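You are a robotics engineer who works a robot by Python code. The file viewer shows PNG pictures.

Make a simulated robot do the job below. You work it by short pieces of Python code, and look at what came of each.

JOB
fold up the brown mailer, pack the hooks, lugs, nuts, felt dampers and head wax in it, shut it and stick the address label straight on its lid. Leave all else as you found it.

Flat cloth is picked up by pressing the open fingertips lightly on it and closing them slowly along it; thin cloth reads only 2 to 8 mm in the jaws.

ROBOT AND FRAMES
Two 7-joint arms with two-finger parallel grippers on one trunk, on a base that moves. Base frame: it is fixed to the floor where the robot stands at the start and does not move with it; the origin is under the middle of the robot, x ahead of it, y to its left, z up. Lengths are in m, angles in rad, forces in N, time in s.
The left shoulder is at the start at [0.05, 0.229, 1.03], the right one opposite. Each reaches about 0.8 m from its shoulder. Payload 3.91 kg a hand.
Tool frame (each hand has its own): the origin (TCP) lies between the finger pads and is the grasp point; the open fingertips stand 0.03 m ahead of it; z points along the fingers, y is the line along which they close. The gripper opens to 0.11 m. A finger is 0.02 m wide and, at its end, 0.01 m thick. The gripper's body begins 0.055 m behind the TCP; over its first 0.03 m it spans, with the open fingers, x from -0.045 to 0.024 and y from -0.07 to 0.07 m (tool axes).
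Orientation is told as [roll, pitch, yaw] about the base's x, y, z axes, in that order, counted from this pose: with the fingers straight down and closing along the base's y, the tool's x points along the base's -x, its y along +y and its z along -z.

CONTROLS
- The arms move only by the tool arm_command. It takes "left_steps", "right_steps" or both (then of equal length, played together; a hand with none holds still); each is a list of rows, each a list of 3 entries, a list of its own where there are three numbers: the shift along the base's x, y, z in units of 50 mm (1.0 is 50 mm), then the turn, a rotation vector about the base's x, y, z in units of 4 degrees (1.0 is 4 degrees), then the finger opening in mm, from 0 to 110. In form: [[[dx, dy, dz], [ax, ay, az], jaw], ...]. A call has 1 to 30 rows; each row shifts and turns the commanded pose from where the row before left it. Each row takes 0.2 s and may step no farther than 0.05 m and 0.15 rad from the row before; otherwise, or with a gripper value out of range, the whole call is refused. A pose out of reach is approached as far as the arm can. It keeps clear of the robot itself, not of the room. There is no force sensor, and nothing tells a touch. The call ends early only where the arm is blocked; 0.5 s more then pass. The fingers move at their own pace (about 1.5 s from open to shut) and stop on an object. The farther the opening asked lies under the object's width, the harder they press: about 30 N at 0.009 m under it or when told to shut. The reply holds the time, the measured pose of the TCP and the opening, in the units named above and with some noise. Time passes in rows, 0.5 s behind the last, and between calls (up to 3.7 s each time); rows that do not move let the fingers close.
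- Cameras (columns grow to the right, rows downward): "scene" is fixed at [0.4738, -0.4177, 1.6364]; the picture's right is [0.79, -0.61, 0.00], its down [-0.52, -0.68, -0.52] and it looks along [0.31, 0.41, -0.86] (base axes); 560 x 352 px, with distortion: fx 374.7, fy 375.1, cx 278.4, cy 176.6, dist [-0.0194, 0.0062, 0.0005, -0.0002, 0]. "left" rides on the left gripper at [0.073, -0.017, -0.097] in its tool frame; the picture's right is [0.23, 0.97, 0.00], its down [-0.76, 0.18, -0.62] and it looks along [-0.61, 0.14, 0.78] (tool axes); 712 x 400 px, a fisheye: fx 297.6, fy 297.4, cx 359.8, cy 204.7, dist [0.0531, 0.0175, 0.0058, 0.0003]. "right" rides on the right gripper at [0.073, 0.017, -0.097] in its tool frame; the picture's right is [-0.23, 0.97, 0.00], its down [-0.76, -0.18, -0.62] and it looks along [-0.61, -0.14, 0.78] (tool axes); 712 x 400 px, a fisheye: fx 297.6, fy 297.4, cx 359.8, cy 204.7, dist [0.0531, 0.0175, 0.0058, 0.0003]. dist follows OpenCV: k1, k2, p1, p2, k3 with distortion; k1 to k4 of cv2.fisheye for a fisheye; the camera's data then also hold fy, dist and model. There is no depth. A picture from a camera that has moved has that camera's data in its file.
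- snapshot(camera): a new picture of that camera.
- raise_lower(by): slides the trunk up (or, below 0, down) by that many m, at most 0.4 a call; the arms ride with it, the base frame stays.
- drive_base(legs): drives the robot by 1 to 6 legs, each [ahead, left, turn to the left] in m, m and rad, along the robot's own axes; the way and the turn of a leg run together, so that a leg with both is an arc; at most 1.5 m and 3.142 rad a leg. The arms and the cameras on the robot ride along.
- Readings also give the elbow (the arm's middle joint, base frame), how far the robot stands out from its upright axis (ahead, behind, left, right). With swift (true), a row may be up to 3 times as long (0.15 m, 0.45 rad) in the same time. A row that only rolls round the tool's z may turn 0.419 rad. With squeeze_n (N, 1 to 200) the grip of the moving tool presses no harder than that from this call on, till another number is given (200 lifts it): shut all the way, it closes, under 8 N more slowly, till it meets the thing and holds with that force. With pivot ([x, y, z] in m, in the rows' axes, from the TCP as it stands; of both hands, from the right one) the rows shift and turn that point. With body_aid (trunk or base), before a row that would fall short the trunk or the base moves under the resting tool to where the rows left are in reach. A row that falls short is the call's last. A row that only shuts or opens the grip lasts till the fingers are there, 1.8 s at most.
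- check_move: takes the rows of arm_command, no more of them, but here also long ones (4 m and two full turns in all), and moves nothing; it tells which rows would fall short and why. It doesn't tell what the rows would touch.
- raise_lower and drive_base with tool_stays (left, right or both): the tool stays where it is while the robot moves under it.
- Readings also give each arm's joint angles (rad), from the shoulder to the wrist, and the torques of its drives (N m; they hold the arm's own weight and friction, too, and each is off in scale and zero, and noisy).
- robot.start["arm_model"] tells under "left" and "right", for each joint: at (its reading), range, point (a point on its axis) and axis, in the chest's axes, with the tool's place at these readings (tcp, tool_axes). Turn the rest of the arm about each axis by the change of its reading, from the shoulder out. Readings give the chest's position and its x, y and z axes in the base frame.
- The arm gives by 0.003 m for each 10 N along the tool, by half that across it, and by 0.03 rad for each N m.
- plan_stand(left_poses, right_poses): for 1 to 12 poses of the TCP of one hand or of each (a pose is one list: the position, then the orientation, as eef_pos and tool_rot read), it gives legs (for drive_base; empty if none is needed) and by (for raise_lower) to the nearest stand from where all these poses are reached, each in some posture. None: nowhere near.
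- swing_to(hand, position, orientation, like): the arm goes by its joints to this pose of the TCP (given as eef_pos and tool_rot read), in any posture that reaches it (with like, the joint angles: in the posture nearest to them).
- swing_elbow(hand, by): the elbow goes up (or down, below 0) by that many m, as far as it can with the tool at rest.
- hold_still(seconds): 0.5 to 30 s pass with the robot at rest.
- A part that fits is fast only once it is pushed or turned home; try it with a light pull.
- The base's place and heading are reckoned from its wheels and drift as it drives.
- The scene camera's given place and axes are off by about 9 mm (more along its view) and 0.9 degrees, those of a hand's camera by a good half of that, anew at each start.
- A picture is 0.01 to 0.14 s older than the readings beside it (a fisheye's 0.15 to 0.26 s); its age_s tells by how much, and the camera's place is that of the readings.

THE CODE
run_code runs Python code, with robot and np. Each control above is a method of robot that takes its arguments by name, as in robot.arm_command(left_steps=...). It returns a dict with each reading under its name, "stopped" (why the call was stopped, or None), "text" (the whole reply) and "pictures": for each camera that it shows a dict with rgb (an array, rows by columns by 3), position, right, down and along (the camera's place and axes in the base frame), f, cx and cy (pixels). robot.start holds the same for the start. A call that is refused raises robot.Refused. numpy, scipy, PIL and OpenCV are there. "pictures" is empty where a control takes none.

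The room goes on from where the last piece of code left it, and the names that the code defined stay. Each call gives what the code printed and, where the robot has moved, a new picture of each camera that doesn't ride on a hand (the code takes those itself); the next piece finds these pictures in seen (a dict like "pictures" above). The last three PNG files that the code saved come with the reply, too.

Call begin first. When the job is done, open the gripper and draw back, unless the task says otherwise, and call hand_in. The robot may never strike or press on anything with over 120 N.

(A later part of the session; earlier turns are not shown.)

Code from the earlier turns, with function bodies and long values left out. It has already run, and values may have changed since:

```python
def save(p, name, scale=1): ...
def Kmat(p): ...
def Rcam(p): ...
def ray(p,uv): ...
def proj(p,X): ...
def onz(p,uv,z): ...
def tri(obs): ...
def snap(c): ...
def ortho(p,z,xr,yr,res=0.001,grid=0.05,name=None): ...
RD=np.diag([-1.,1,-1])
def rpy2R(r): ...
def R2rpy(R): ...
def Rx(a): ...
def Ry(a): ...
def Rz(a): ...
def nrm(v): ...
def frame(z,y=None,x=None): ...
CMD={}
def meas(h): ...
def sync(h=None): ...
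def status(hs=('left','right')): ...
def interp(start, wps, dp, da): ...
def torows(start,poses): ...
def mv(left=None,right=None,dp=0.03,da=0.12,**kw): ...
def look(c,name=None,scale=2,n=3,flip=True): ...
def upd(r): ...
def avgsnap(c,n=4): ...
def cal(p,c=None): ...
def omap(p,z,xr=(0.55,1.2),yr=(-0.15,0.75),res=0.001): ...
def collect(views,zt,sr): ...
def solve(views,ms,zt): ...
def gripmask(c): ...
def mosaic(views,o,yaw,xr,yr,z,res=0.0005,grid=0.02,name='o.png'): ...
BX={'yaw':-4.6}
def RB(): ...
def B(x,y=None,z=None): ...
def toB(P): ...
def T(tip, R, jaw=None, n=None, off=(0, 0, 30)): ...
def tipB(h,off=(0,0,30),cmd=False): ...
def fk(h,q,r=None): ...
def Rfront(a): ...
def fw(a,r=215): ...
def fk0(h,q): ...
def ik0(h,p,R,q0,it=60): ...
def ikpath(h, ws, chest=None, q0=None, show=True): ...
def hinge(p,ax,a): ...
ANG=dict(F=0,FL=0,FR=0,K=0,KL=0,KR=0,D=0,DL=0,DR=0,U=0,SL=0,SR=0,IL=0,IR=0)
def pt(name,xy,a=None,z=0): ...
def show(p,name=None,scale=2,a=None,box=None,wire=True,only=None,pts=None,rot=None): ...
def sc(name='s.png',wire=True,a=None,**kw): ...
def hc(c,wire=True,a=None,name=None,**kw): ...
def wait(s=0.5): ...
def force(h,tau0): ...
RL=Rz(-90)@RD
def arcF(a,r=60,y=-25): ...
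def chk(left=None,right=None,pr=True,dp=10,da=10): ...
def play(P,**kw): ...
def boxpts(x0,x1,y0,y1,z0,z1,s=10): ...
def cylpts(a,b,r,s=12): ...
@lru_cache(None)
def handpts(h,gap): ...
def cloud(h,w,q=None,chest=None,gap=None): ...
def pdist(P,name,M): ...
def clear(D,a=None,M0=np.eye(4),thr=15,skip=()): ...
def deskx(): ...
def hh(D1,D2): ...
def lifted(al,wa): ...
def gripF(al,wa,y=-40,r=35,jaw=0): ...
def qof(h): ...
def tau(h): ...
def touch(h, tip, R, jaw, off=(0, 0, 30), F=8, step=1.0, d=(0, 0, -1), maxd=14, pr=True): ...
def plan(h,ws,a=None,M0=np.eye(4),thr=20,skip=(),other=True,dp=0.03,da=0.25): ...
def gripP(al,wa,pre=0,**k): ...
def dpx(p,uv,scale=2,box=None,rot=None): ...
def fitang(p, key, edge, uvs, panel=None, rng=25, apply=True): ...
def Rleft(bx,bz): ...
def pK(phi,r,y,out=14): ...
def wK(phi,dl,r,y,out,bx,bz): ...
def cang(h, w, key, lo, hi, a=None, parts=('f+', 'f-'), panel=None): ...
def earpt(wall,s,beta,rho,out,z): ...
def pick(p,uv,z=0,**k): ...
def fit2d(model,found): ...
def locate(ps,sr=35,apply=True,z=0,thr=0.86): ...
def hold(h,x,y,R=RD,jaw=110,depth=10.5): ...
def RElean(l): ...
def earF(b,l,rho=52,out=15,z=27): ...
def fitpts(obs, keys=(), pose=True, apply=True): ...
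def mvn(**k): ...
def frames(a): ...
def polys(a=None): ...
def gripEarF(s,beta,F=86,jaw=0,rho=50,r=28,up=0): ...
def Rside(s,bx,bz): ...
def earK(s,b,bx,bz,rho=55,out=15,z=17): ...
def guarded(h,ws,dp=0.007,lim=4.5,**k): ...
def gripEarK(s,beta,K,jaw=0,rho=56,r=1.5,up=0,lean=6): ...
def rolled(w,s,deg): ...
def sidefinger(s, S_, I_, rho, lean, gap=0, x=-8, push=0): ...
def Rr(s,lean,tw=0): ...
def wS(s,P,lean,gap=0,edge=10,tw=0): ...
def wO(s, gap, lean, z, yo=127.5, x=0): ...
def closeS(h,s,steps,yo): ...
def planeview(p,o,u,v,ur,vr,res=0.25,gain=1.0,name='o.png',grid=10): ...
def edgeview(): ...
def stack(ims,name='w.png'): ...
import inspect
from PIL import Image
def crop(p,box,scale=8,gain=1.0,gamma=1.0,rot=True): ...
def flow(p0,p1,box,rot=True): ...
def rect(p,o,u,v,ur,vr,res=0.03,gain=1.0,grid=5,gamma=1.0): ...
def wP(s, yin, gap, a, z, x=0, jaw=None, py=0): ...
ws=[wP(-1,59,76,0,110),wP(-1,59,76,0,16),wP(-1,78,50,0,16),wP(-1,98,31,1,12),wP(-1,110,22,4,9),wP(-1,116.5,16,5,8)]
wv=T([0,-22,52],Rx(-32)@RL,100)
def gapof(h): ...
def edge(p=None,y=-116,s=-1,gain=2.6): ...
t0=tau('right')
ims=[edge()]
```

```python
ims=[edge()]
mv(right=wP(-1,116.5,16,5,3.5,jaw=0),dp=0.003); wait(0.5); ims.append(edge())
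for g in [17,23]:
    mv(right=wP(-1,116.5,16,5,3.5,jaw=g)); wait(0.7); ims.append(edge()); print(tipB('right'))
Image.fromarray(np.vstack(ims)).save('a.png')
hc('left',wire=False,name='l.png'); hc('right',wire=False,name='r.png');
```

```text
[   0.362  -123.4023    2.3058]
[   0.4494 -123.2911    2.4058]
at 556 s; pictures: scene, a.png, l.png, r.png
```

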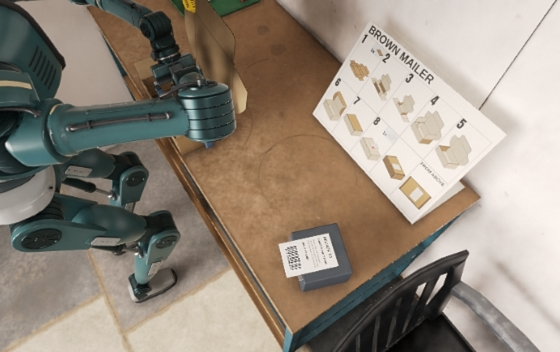

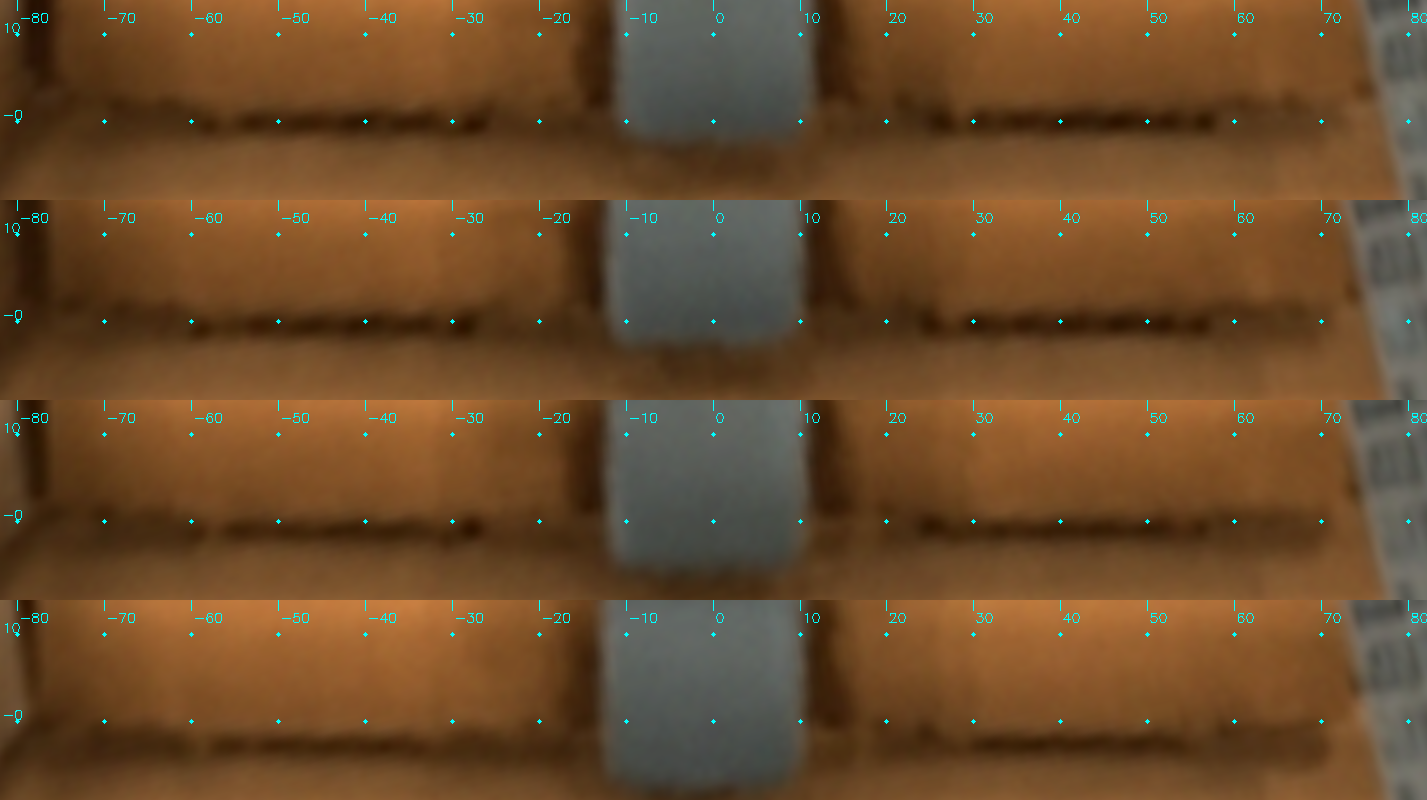

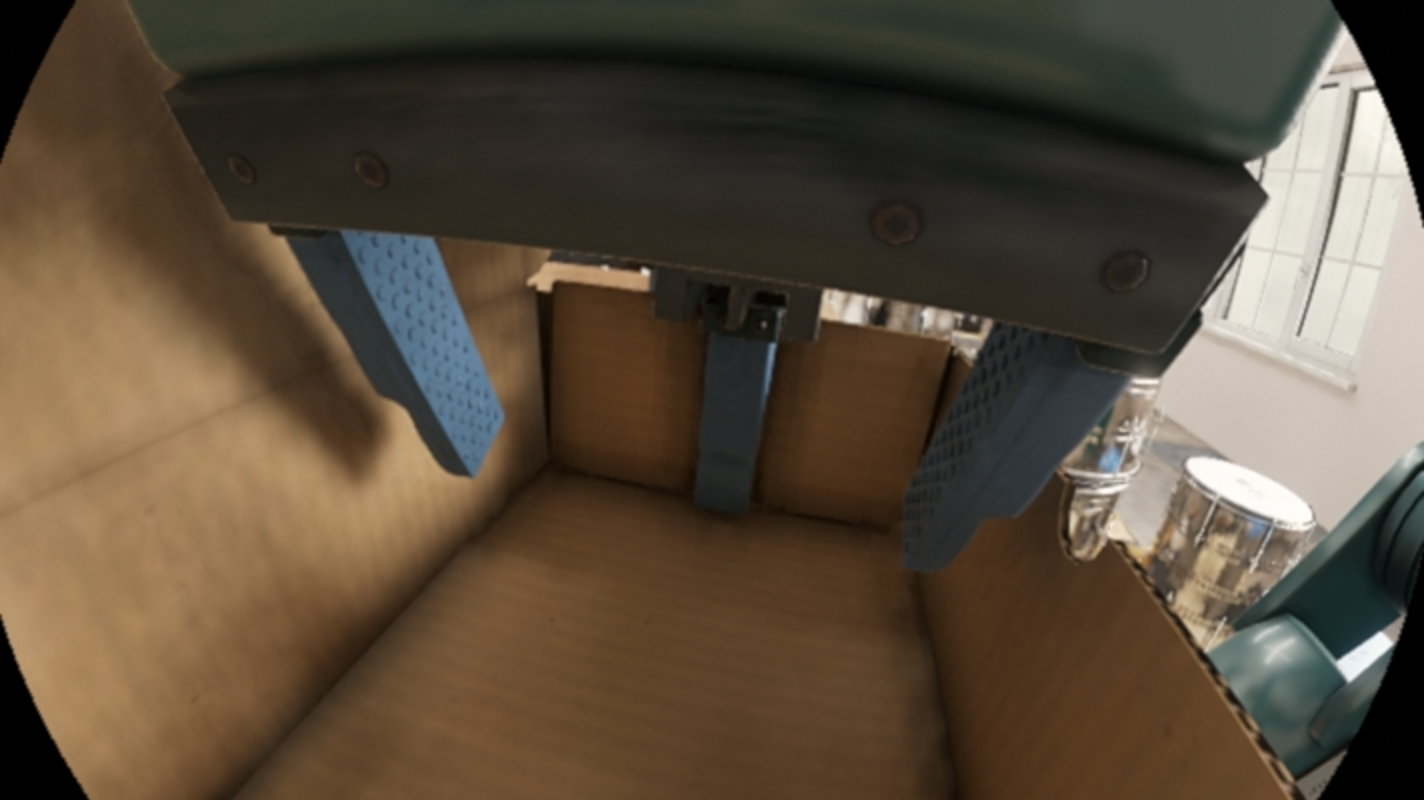

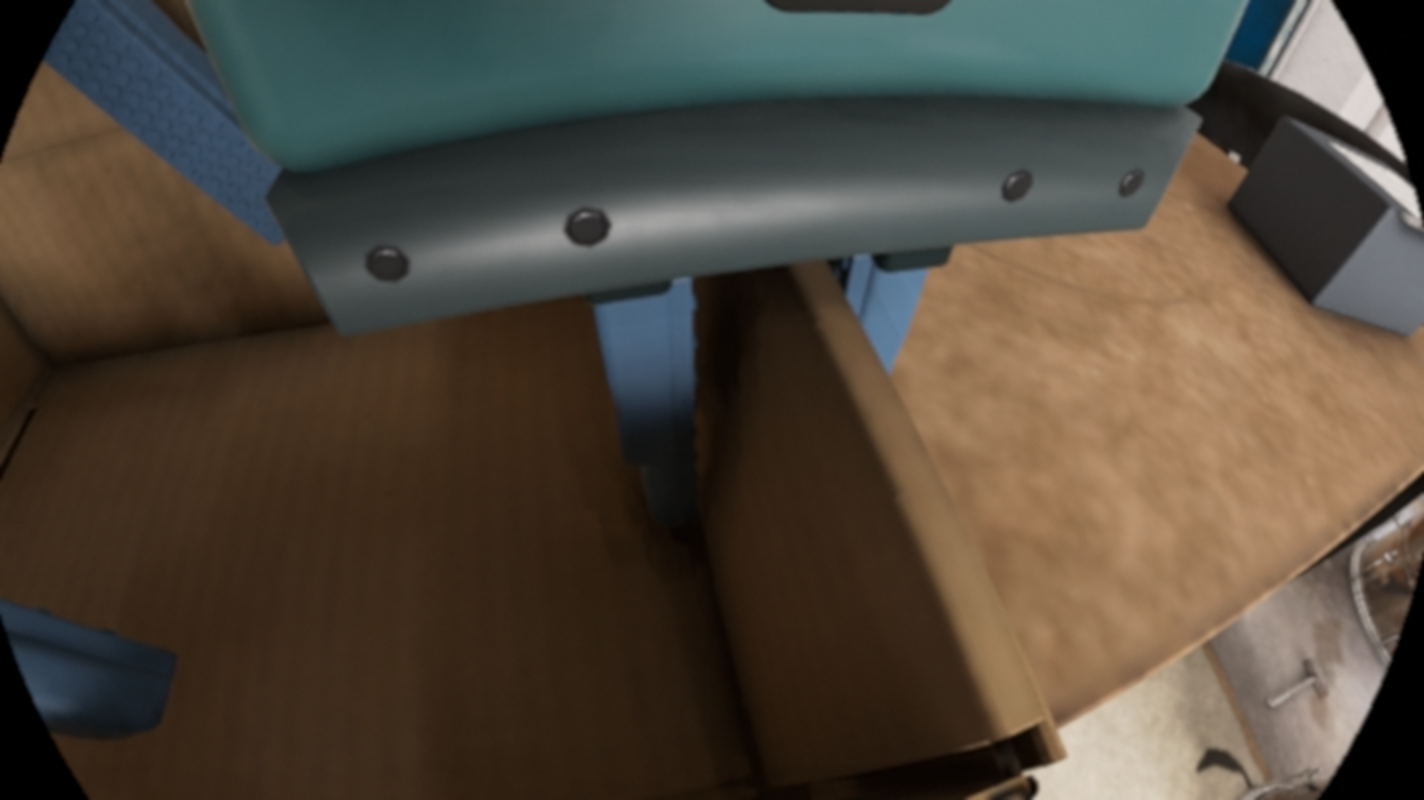

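```python
mv(right=[wP(-1,113,22,5,12,x=-8,py=6),wP(-1,113,22,5,15,x=-28,py=22)],dp=0.005,da=0.05); wait(0.5)
mv(right=wP(-1,116.5,15,5,14,x=-28,py=22,jaw=0),squeeze_n=6); wait(1.5)
status(('right',))
t0=tau('right'); ims=[]
def edge2():
    p=avgsnap('left',8)
    return np.vstack([rect(p,[0,-118,0],[-1,0,0],[0,0,1],(-92,72),(70,90),res=0.115,gain=1.6,grid=10),edge(p)])
ims.append(edge2())
for z in [7,1,-5]:
    mv(right=wP(-1,116.5,15,5,z,x=-28,py=22,jaw=0),dp=0.002); wait(0.5); ims.append(edge2()); print(z,tipB('right'),np.round(force('right',t0),1))
w_=min(i.shape[1] for i in ims)
Image.fromarray(np.vstack(ims)).save('a.png')
status(('right',))
```

```text
right pos [0.6719 0.1897 0.8057] rpy [-4.4 21.7 -8.8] gap 13.3 err mm [ 0.1  1.9 -0. ] rerr [ 0.9 -0.4 -0.3] 
    q [1.538, 0.471, -2.091, 1.681, -1.306, 1.244, -1.993] tau [8.07, -0.11, 5.91, 0.72, 0.14, 0.58, -0.04] elb [0.6246, -0.0361, 1.1323]
t 561.1 stopped None chest [0.3179, 0.3435, 1.1536]
7 [ -27.7845 -122.0234   10.17  ] [  1.3   3.2 -11.5]
1 [ -26.8068 -122.7023    8.8229] [  3.8   5.2 -18.9]
!!! PROBLEM: None ["right joints allow a turn about the tool's z of: [5.061, -0.873]"]
right pos [0.6737 0.1896 0.7988] rpy [-4.4 19.  -8.2] gap 13.8 err mm [ 1.9  1.8 12.1] rerr [ 0.5 -3.1  0.3] 
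    q [1.536, 0.459, -2.117, 1.679, -1.346, 1.197, -1.981] tau [2.32, -1.92, 0.44, -1.47, -0.13, -1.66, 0.05] elb [0.6239, -0.0329, 1.1353]
t 565.2 stopped None chest [0.3167, 0.3447, 1.1569]
Traceback (most recent call last):
  File "code97", line 11, in <module>
    mv(right=wP(-1,116.5,15,5,z,x=-28,py=22,jaw=0),dp=0.002); wait(0.5); ims.append(edge2()); print(z,tipB('right'),np.round(force('right',t0),1))
    ~~^^^^^^^^^^^^^^^^^^^^^^^^^^^^^^^^^^^^^^^^^^^^^^^^^^^^^^
  File "code4", line 64, in mv
    return play(P,**kw)
  File "code24", line 16, in play
    raise RuntimeError('move failed')
RuntimeError: move failed
at 565 s; pictures: scene
```

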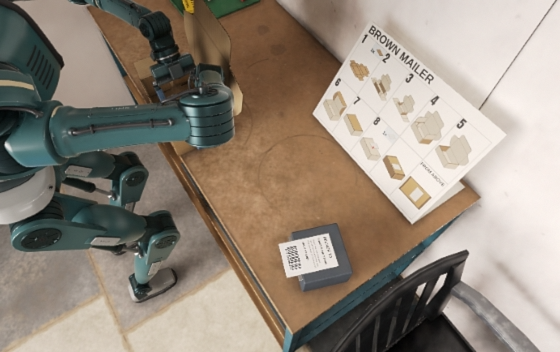

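```python
ims.append(edge2()); print(tipB('right'),np.round(force('right',t0),1))
Image.fromarray(np.vstack(ims)).save('a.png')
```

```text
[ -24.8348 -121.5666    6.5104] [  3.3   4.  -24.9]
at 565 s; pictures: a.png
```

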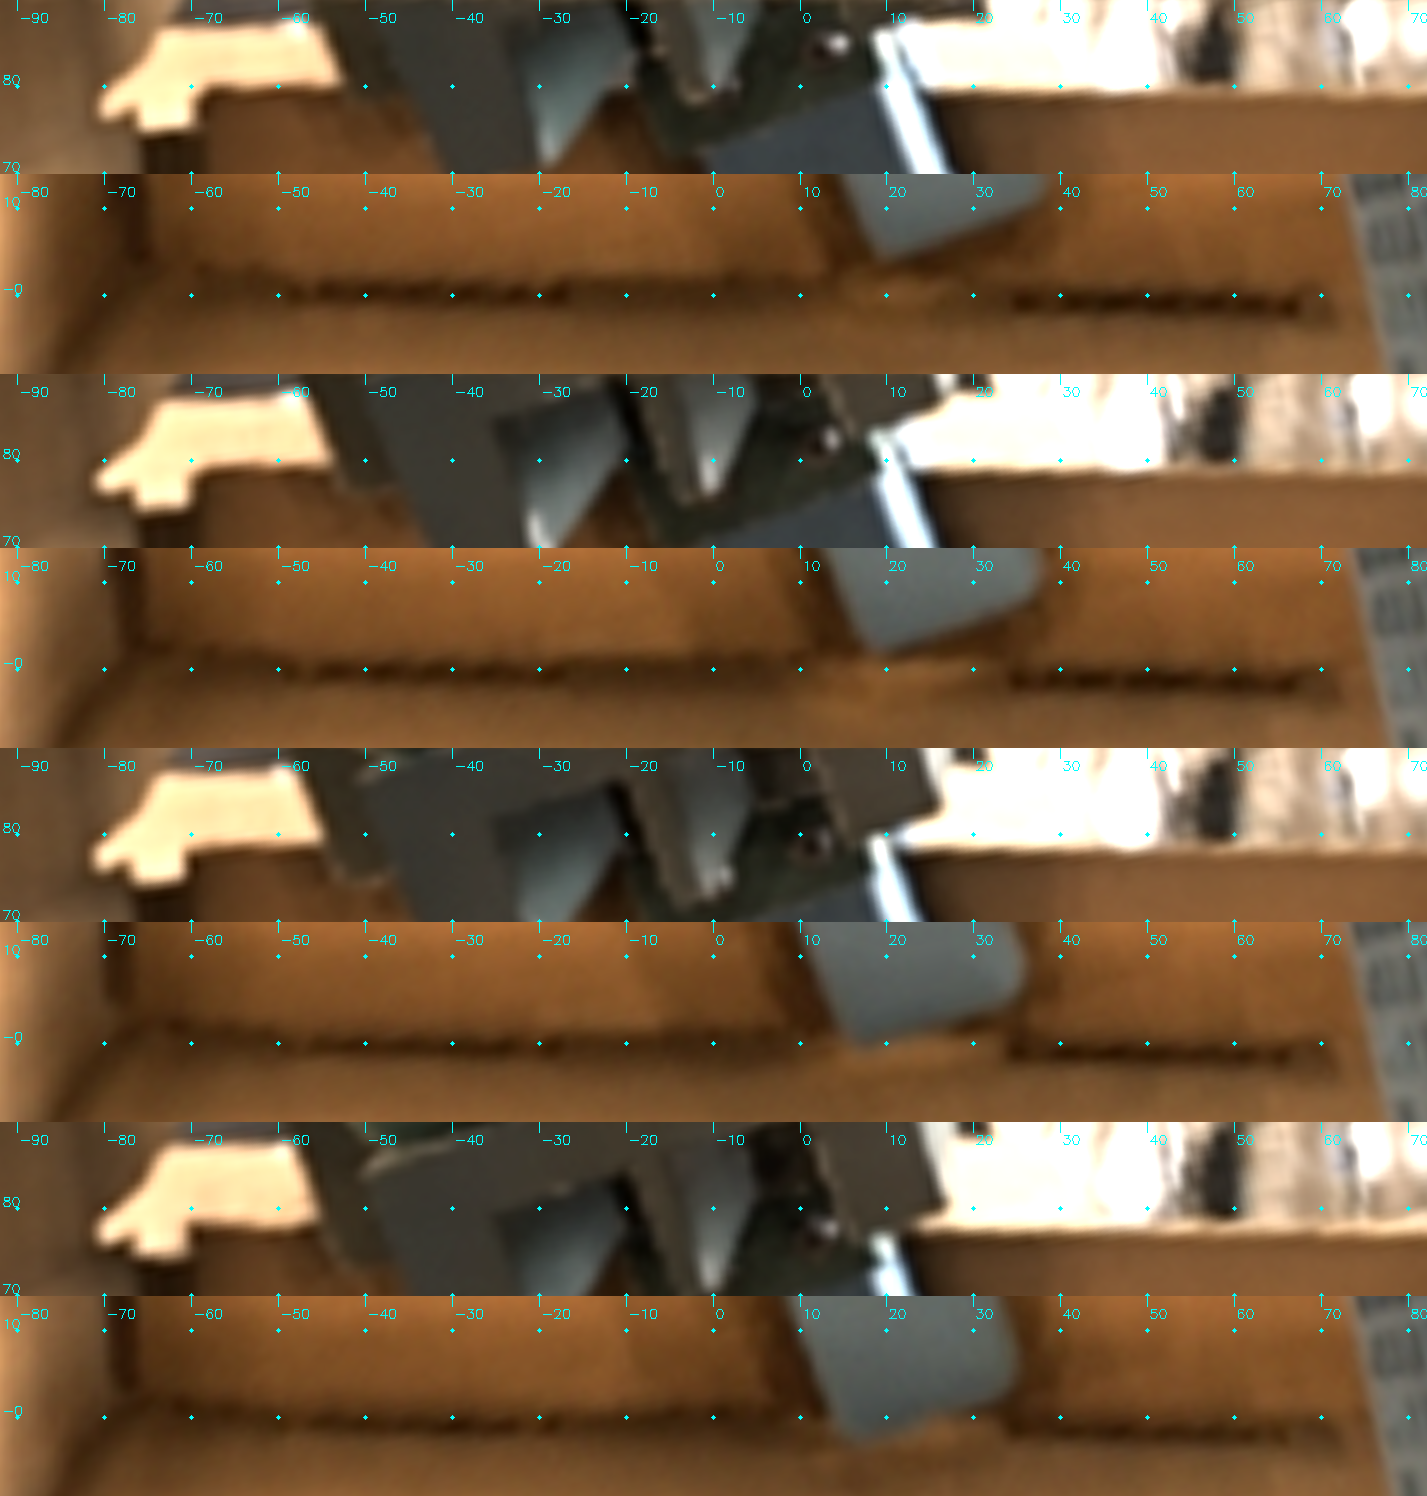

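```python
src=inspect.getsource(play).replace('>0.012','>TOL[0]').replace('>0.07','>TOL[1]')
TOL=[0.012,0.07]; exec(src)
w=wP(-1,116.5,15,5,-5,x=-28,py=22,jaw=0); CMD['right']=[w[0],w[1],0]
TOL[:]=[0.025,0.13]
ims=[edge2()]
for z in [-9,-13]:
    mv(right=wP(-1,116.5,15,5,z,x=-28,py=22+(-5-z)*0.3,jaw=0),dp=0.002); wait(0.5); ims.append(edge2()); print(z,tipB('right'),np.round(force('right',t0),1)); status(('right',))
Image.fromarray(np.vstack(ims)).save('a.png')
```

```text
-9 [ -24.9752 -120.7192    4.0497] [  5.    5.7 -33.2]
right pos [0.6735 0.1903 0.7964] rpy [-4.  18.7 -8.2] gap 13.8 err mm [ 1.2  2.6 13.9] rerr [ 0.7 -4.6  0.3] 
    q [1.534, 0.459, -2.119, 1.679, -1.353, 1.19, -1.977] tau [0.15, -2.4, -0.69, -2.57, -0.18, -2.05, -0.14] elb [0.6229, -0.033, 1.1356]
t 566.5 stopped None chest [0.3147, 0.3449, 1.1545]
-13 [ -24.3377 -120.6659    3.6001] [  6.8   6.4 -41.1]
right pos [0.674  0.1902 0.796 ] rpy [-4.  18.4 -8.6] gap 13.9 err mm [ 1.1  2.6 17.8] rerr [ 0.5 -6.1 -0. ] 
    q [1.532, 0.459, -2.117, 1.677, -1.356, 1.183, -1.97] tau [-1.4, -3.14, -2.66, -3.82, -0.41, -2.17, -0.26] elb [0.6228, -0.0319, 1.1355]
t 567.9 stopped None chest [0.3139, 0.3437, 1.1559]
at 568 s; pictures: scene, a.png
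```

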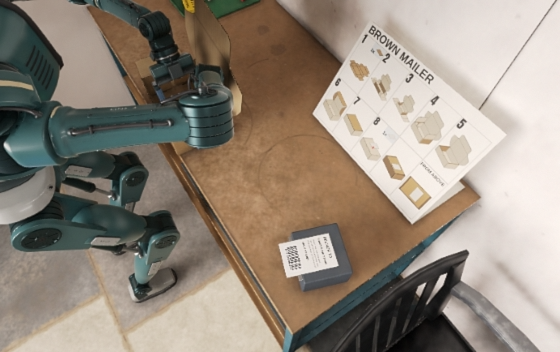

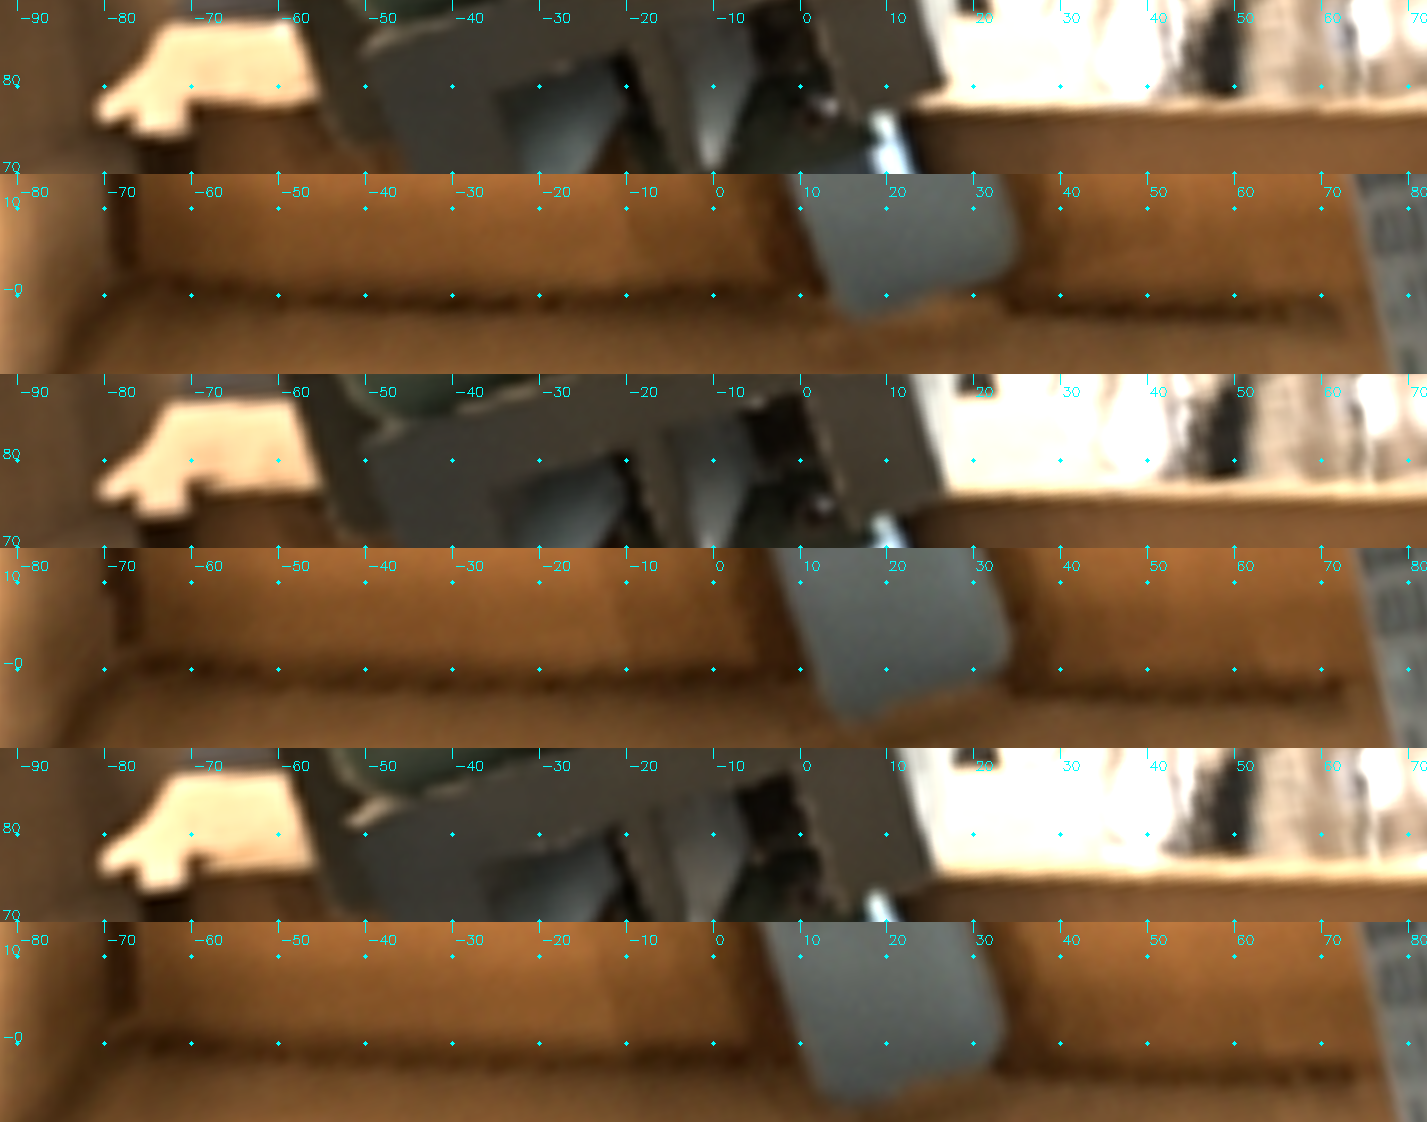

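```python
mv(right=wP(-1,116.5,15,5,-9,x=-28,py=23.2,jaw=0),dp=0.002); wait(20)
ims=[]
mv(right=wP(-1,115.5,15,4,-9,x=-28,py=23.2,jaw=26),dp=0.002); wait(0.6); ims.append(edge2())
mv(right=wP(-1,114.5,15,3,3,x=-28,py=22,jaw=26),dp=0.0015); wait(0.6); ims.append(edge2())
mv(right=wP(-1,114.5,15,2,18,x=-28,py=22,jaw=26),dp=0.0015); wait(0.6); ims.append(edge2())
TOL[:]=[0.012,0.07]
mv(right=wP(-1,114.5,15,0,20,x=-28,py=22,jaw=44)); wait(2); ims.append(edge2())
Image.fromarray(np.vstack(ims)).save('a.png')
hc('right',wire=False,name='r.png'); status(('right',))
```

```text
right pos [0.6712 0.1883 0.8111] rpy [ 0.1 22.  -6.6] gap 43.7 err mm [-0.5  1.  -0.7] rerr [ 0.1 -0.   0.2] 
    q [1.534, 0.517, -2.072, 1.702, -1.29, 1.211, -2.049] tau [8.65, 0.21, 6.54, 0.78, 0.28, 0.21, -0.03] elb [0.6138, -0.0467, 1.137]
t 598.5 stopped None chest [0.3178, 0.3439, 1.1568]
at 599 s; pictures: scene, a.png, r.png
```

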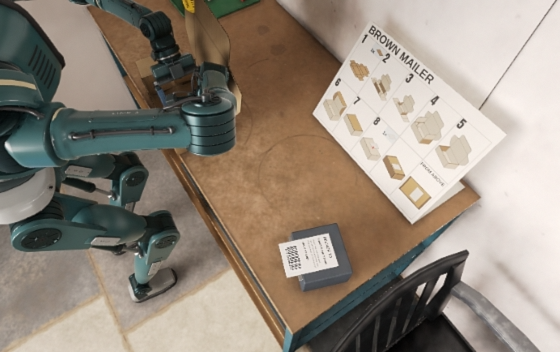

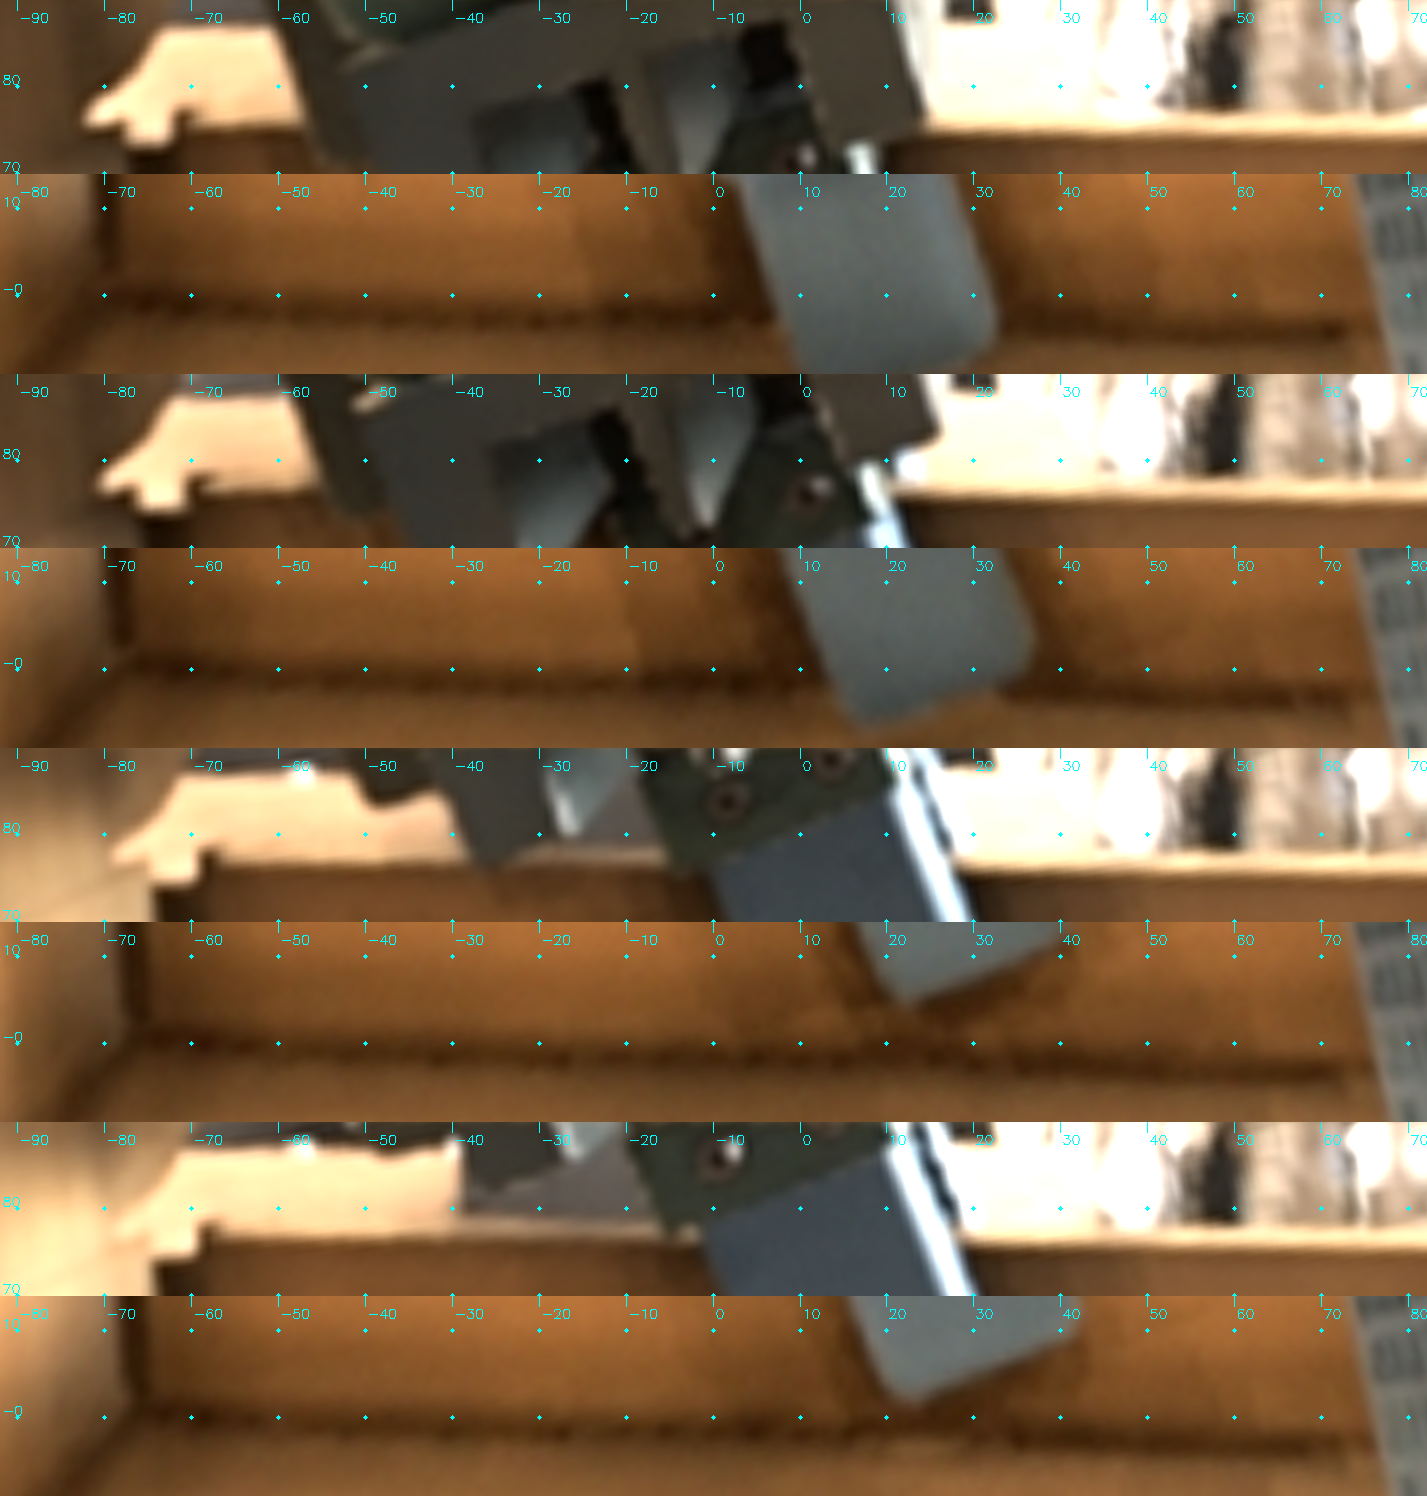

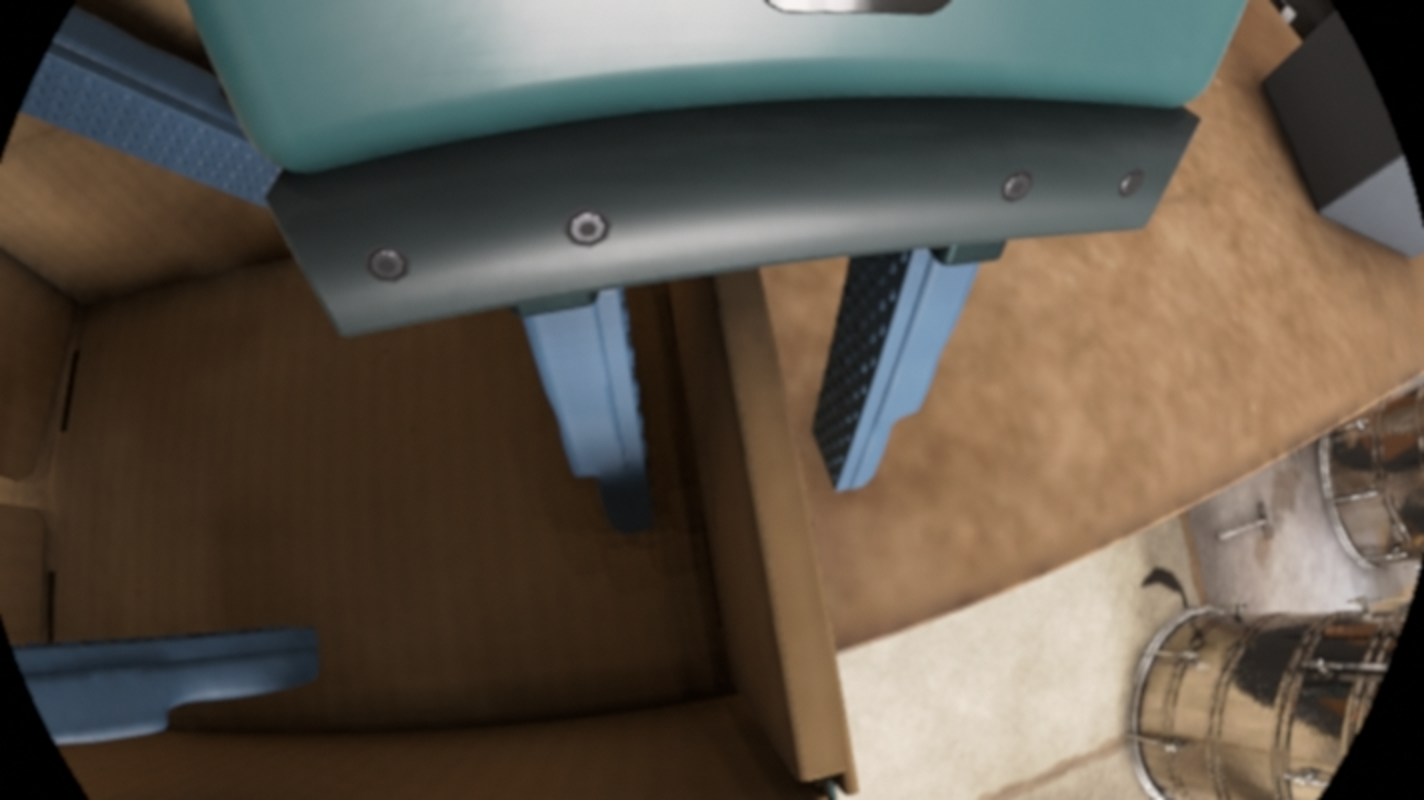

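```python
ANG.update(IR=180,SR=90,K=87,F=88)
mv(left=[T([-5,10,120],Rx(-25)@RL,100),T([-20,120,150],Rz(-45)@RD,60),T([-20,170,140],RD,60)],right=T([-15,-122,40],Ry(5)@RD,44),dp=0.025,da=0.12); wait(0.5)
L=avgsnap('left',5); R=avgsnap('right',5)
im=rect(L,[0,0,0],[0,-1,0],[1,0,0],(-320,20),(-100,110),res=0.25,gain=1.5,grid=10); Image.fromarray(im).save('a.png')
show(L,'l.png'); show(R,'r.png');
```

```text
at 603 s; pictures: scene, a.png, l.png, r.png
```

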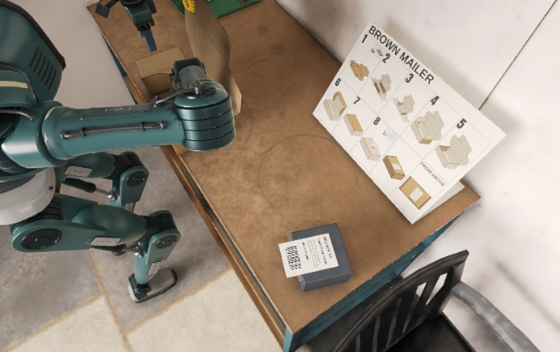

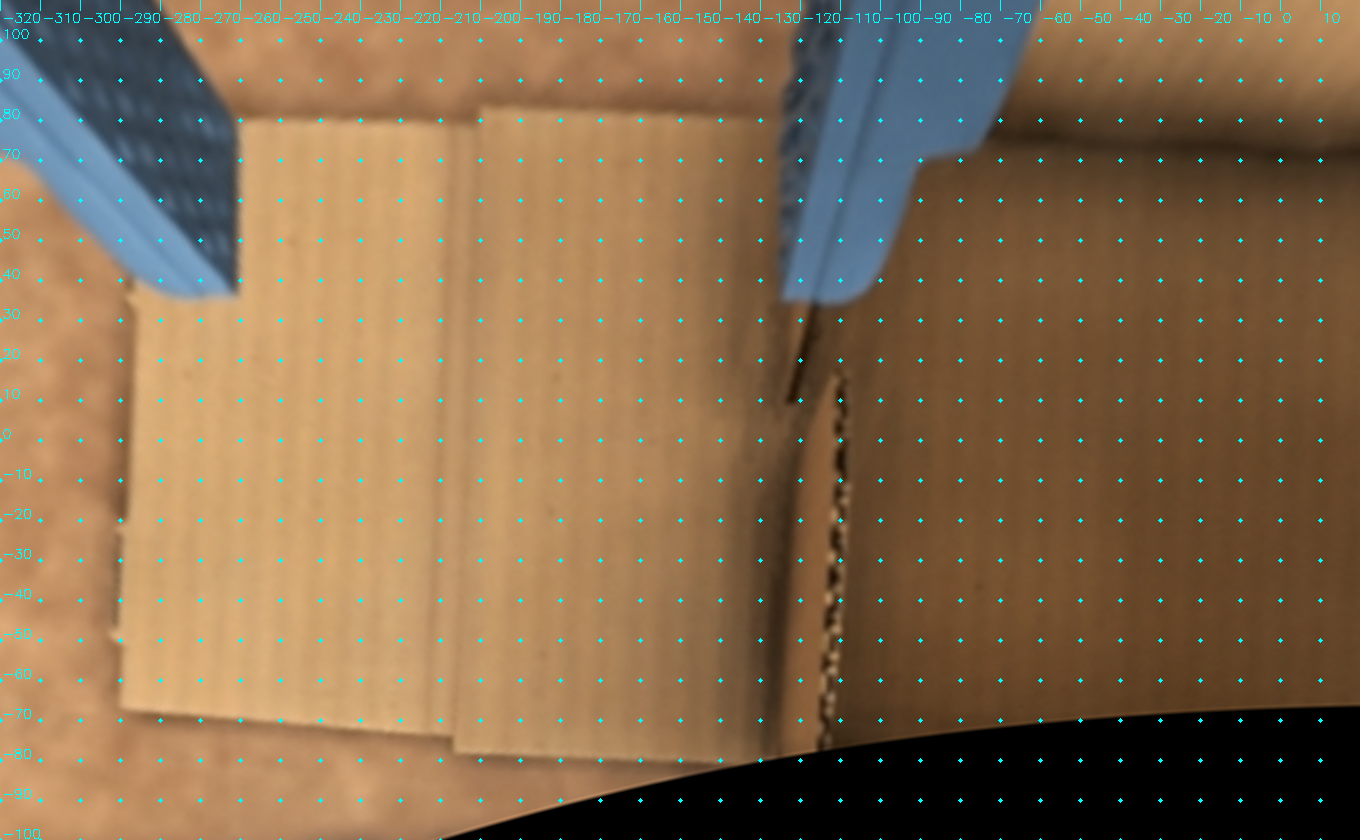

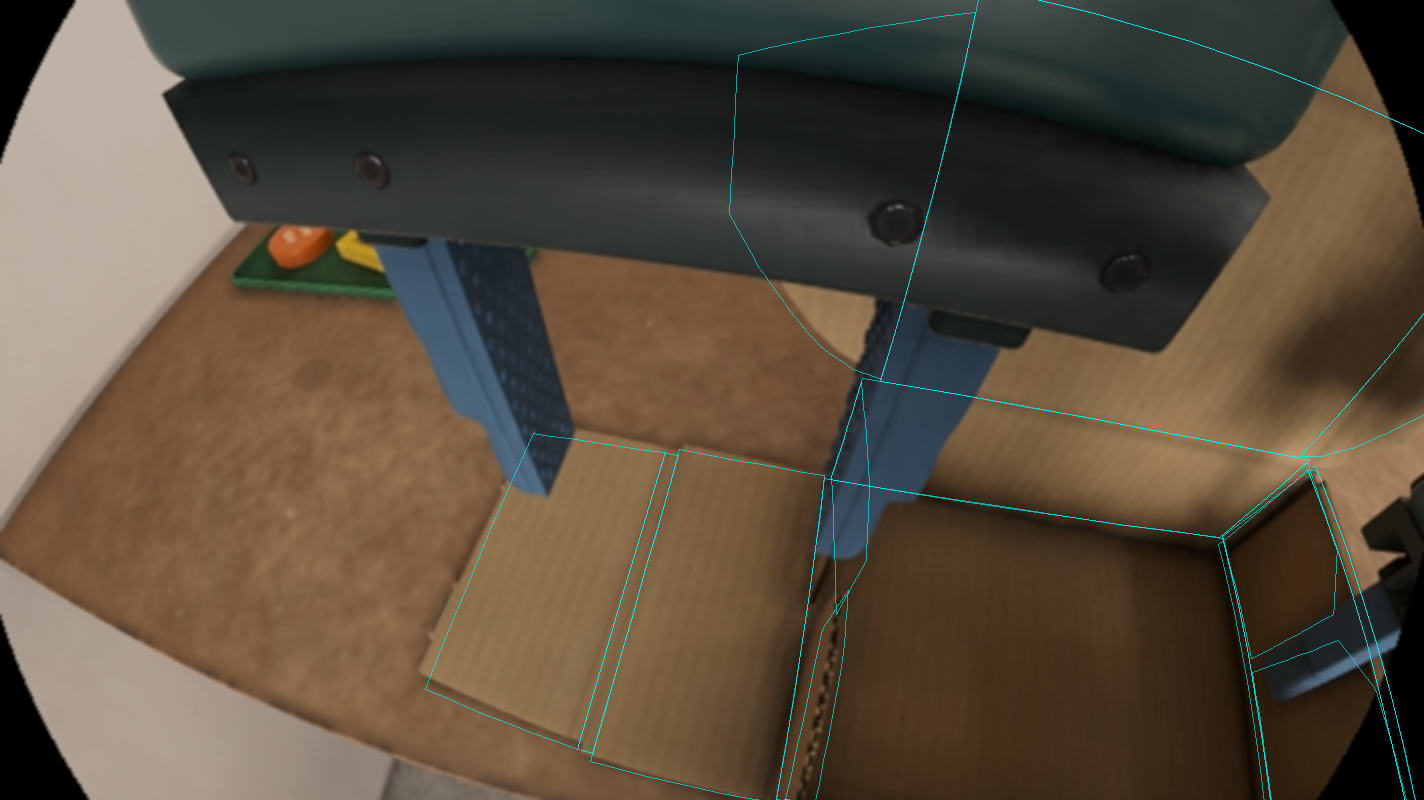

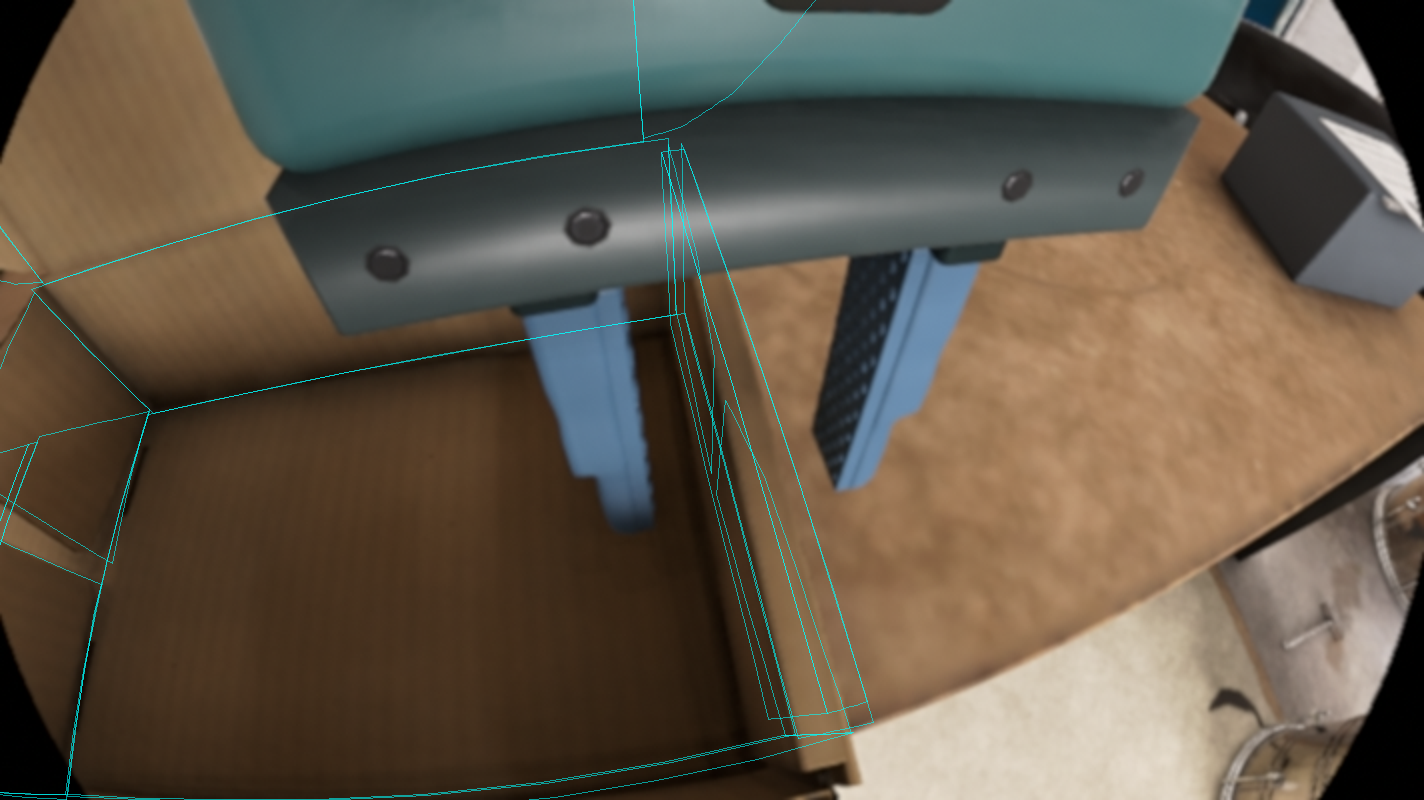

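```python
fitpts([(L,'SL',(80.5,202),(684,446),0),(L,'SL',(-80.5,202),(587,755),0),(L,'IL',(-73,284.5),(419,673),0),(R,'SR',(-80.5,-202),(855,783),-1.5),(L,'SR',(80.5,-202),(1322,482),-1.5)])
show(R,'r.png'); show(L,'l.png')
s=1
pr=[T([-8,305,70],Rr(s,46,10),0),T([-8,295,15],Rr(s,46,10),0),T([-8,260,15],Rr(s,46,10),0)]
specS=[(22,8,58,46,10),(36,20,58,48,6),(55,25,58,48,2),(72,20,58,47,0),(81,19,58,45,0),(89,20,58,42,0),(89,35,58,38,0)]
prS=[wS(s,sidefinger(s,S_,I_,rho,lean,x=0),lean,edge=8,tw=tw) for S_,I_,rho,lean,tw in specS]
plan('left',[T([-15,290,150],Rr(s,30,5),0)]+pr,M0=hinge([0,-128,-3],[1,0,0],10),thr=10)
chk(left=[T([-15,290,150],Rr(s,30,5),0)]+pr+prS)
r_=ikpath('left',pr+prS)
```

```text
pose [-4.7  2.1 -2. ] {} px [1.6 4.  0.3 2.2 1.2]
9 [ -8. 295.  15.] ik 0.000 mg 0.67 {'f+:desk': 9} 
10 [ -8. 278.  15.] ik 0.000 mg 0.69 {'f+:desk': 9} 
11 [ -8. 260.  15.] ik 0.000 mg 0.71 {'f+:desk': 9, 'f-:IL': 9} 
every row is in reach
every row is in reach
l [ 0.61  1.24 -0.9   1.58  2.13 -1.26  0.13] err 0.0000 mg 0.74 elb [-295.  501.  302.] wr [ -8. 463. 223.]
l [ 0.4   1.09 -0.69  1.49  1.97 -1.28  0.1 ] err 0.0000 mg 0.73 elb [-295.  481.  252.] wr [ -8. 453. 168.]
l [ 0.34  1.02 -0.62  1.58  1.87 -1.27  0.2 ] err 0.0000 mg 0.74 elb [-296.  472.  234.] wr [ -8. 418. 168.]
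l [ 0.38  1.05 -0.58  1.64  1.88 -1.32  0.29] err 0.0000 mg 0.69 elb [-294.  477.  244.] wr [ -1. 417. 205.]
l [ 0.41  1.05 -0.55  1.74  1.9  -1.32  0.33] err 0.0000 mg 0.69 elb [-290.  478.  247.] wr [ -1. 395. 238.]
l [ 0.49  1.03 -0.6   1.86  1.86 -1.29  0.44] err 0.0000 mg 0.65 elb [-274.  474.  248.] wr [ -0. 352. 267.]
l [ 0.58  0.99 -0.69  1.93  1.8  -1.25  0.53] err 0.0000 mg 0.59 elb [-257.  468.  248.] wr [ -0. 315. 281.]
l [ 0.67  0.97 -0.78  1.96  1.75 -1.23  0.63] err 0.0000 mg 0.55 elb [-241.  464.  252.] wr [ -0. 289. 289.]
l [ 0.77  0.94 -0.9   1.99  1.69 -1.21  0.73] err 0.0000 mg 0.52 elb [-222.  459.  258.] wr [ -0. 260. 296.]
l [ 0.87  0.91 -1.03  2.01  1.62 -1.2   0.83] err 0.0000 mg 0.50 elb [-204.  453.  266.] wr [ -0. 234. 300.]
at 603 s; pictures: scene, r.png, l.png
```

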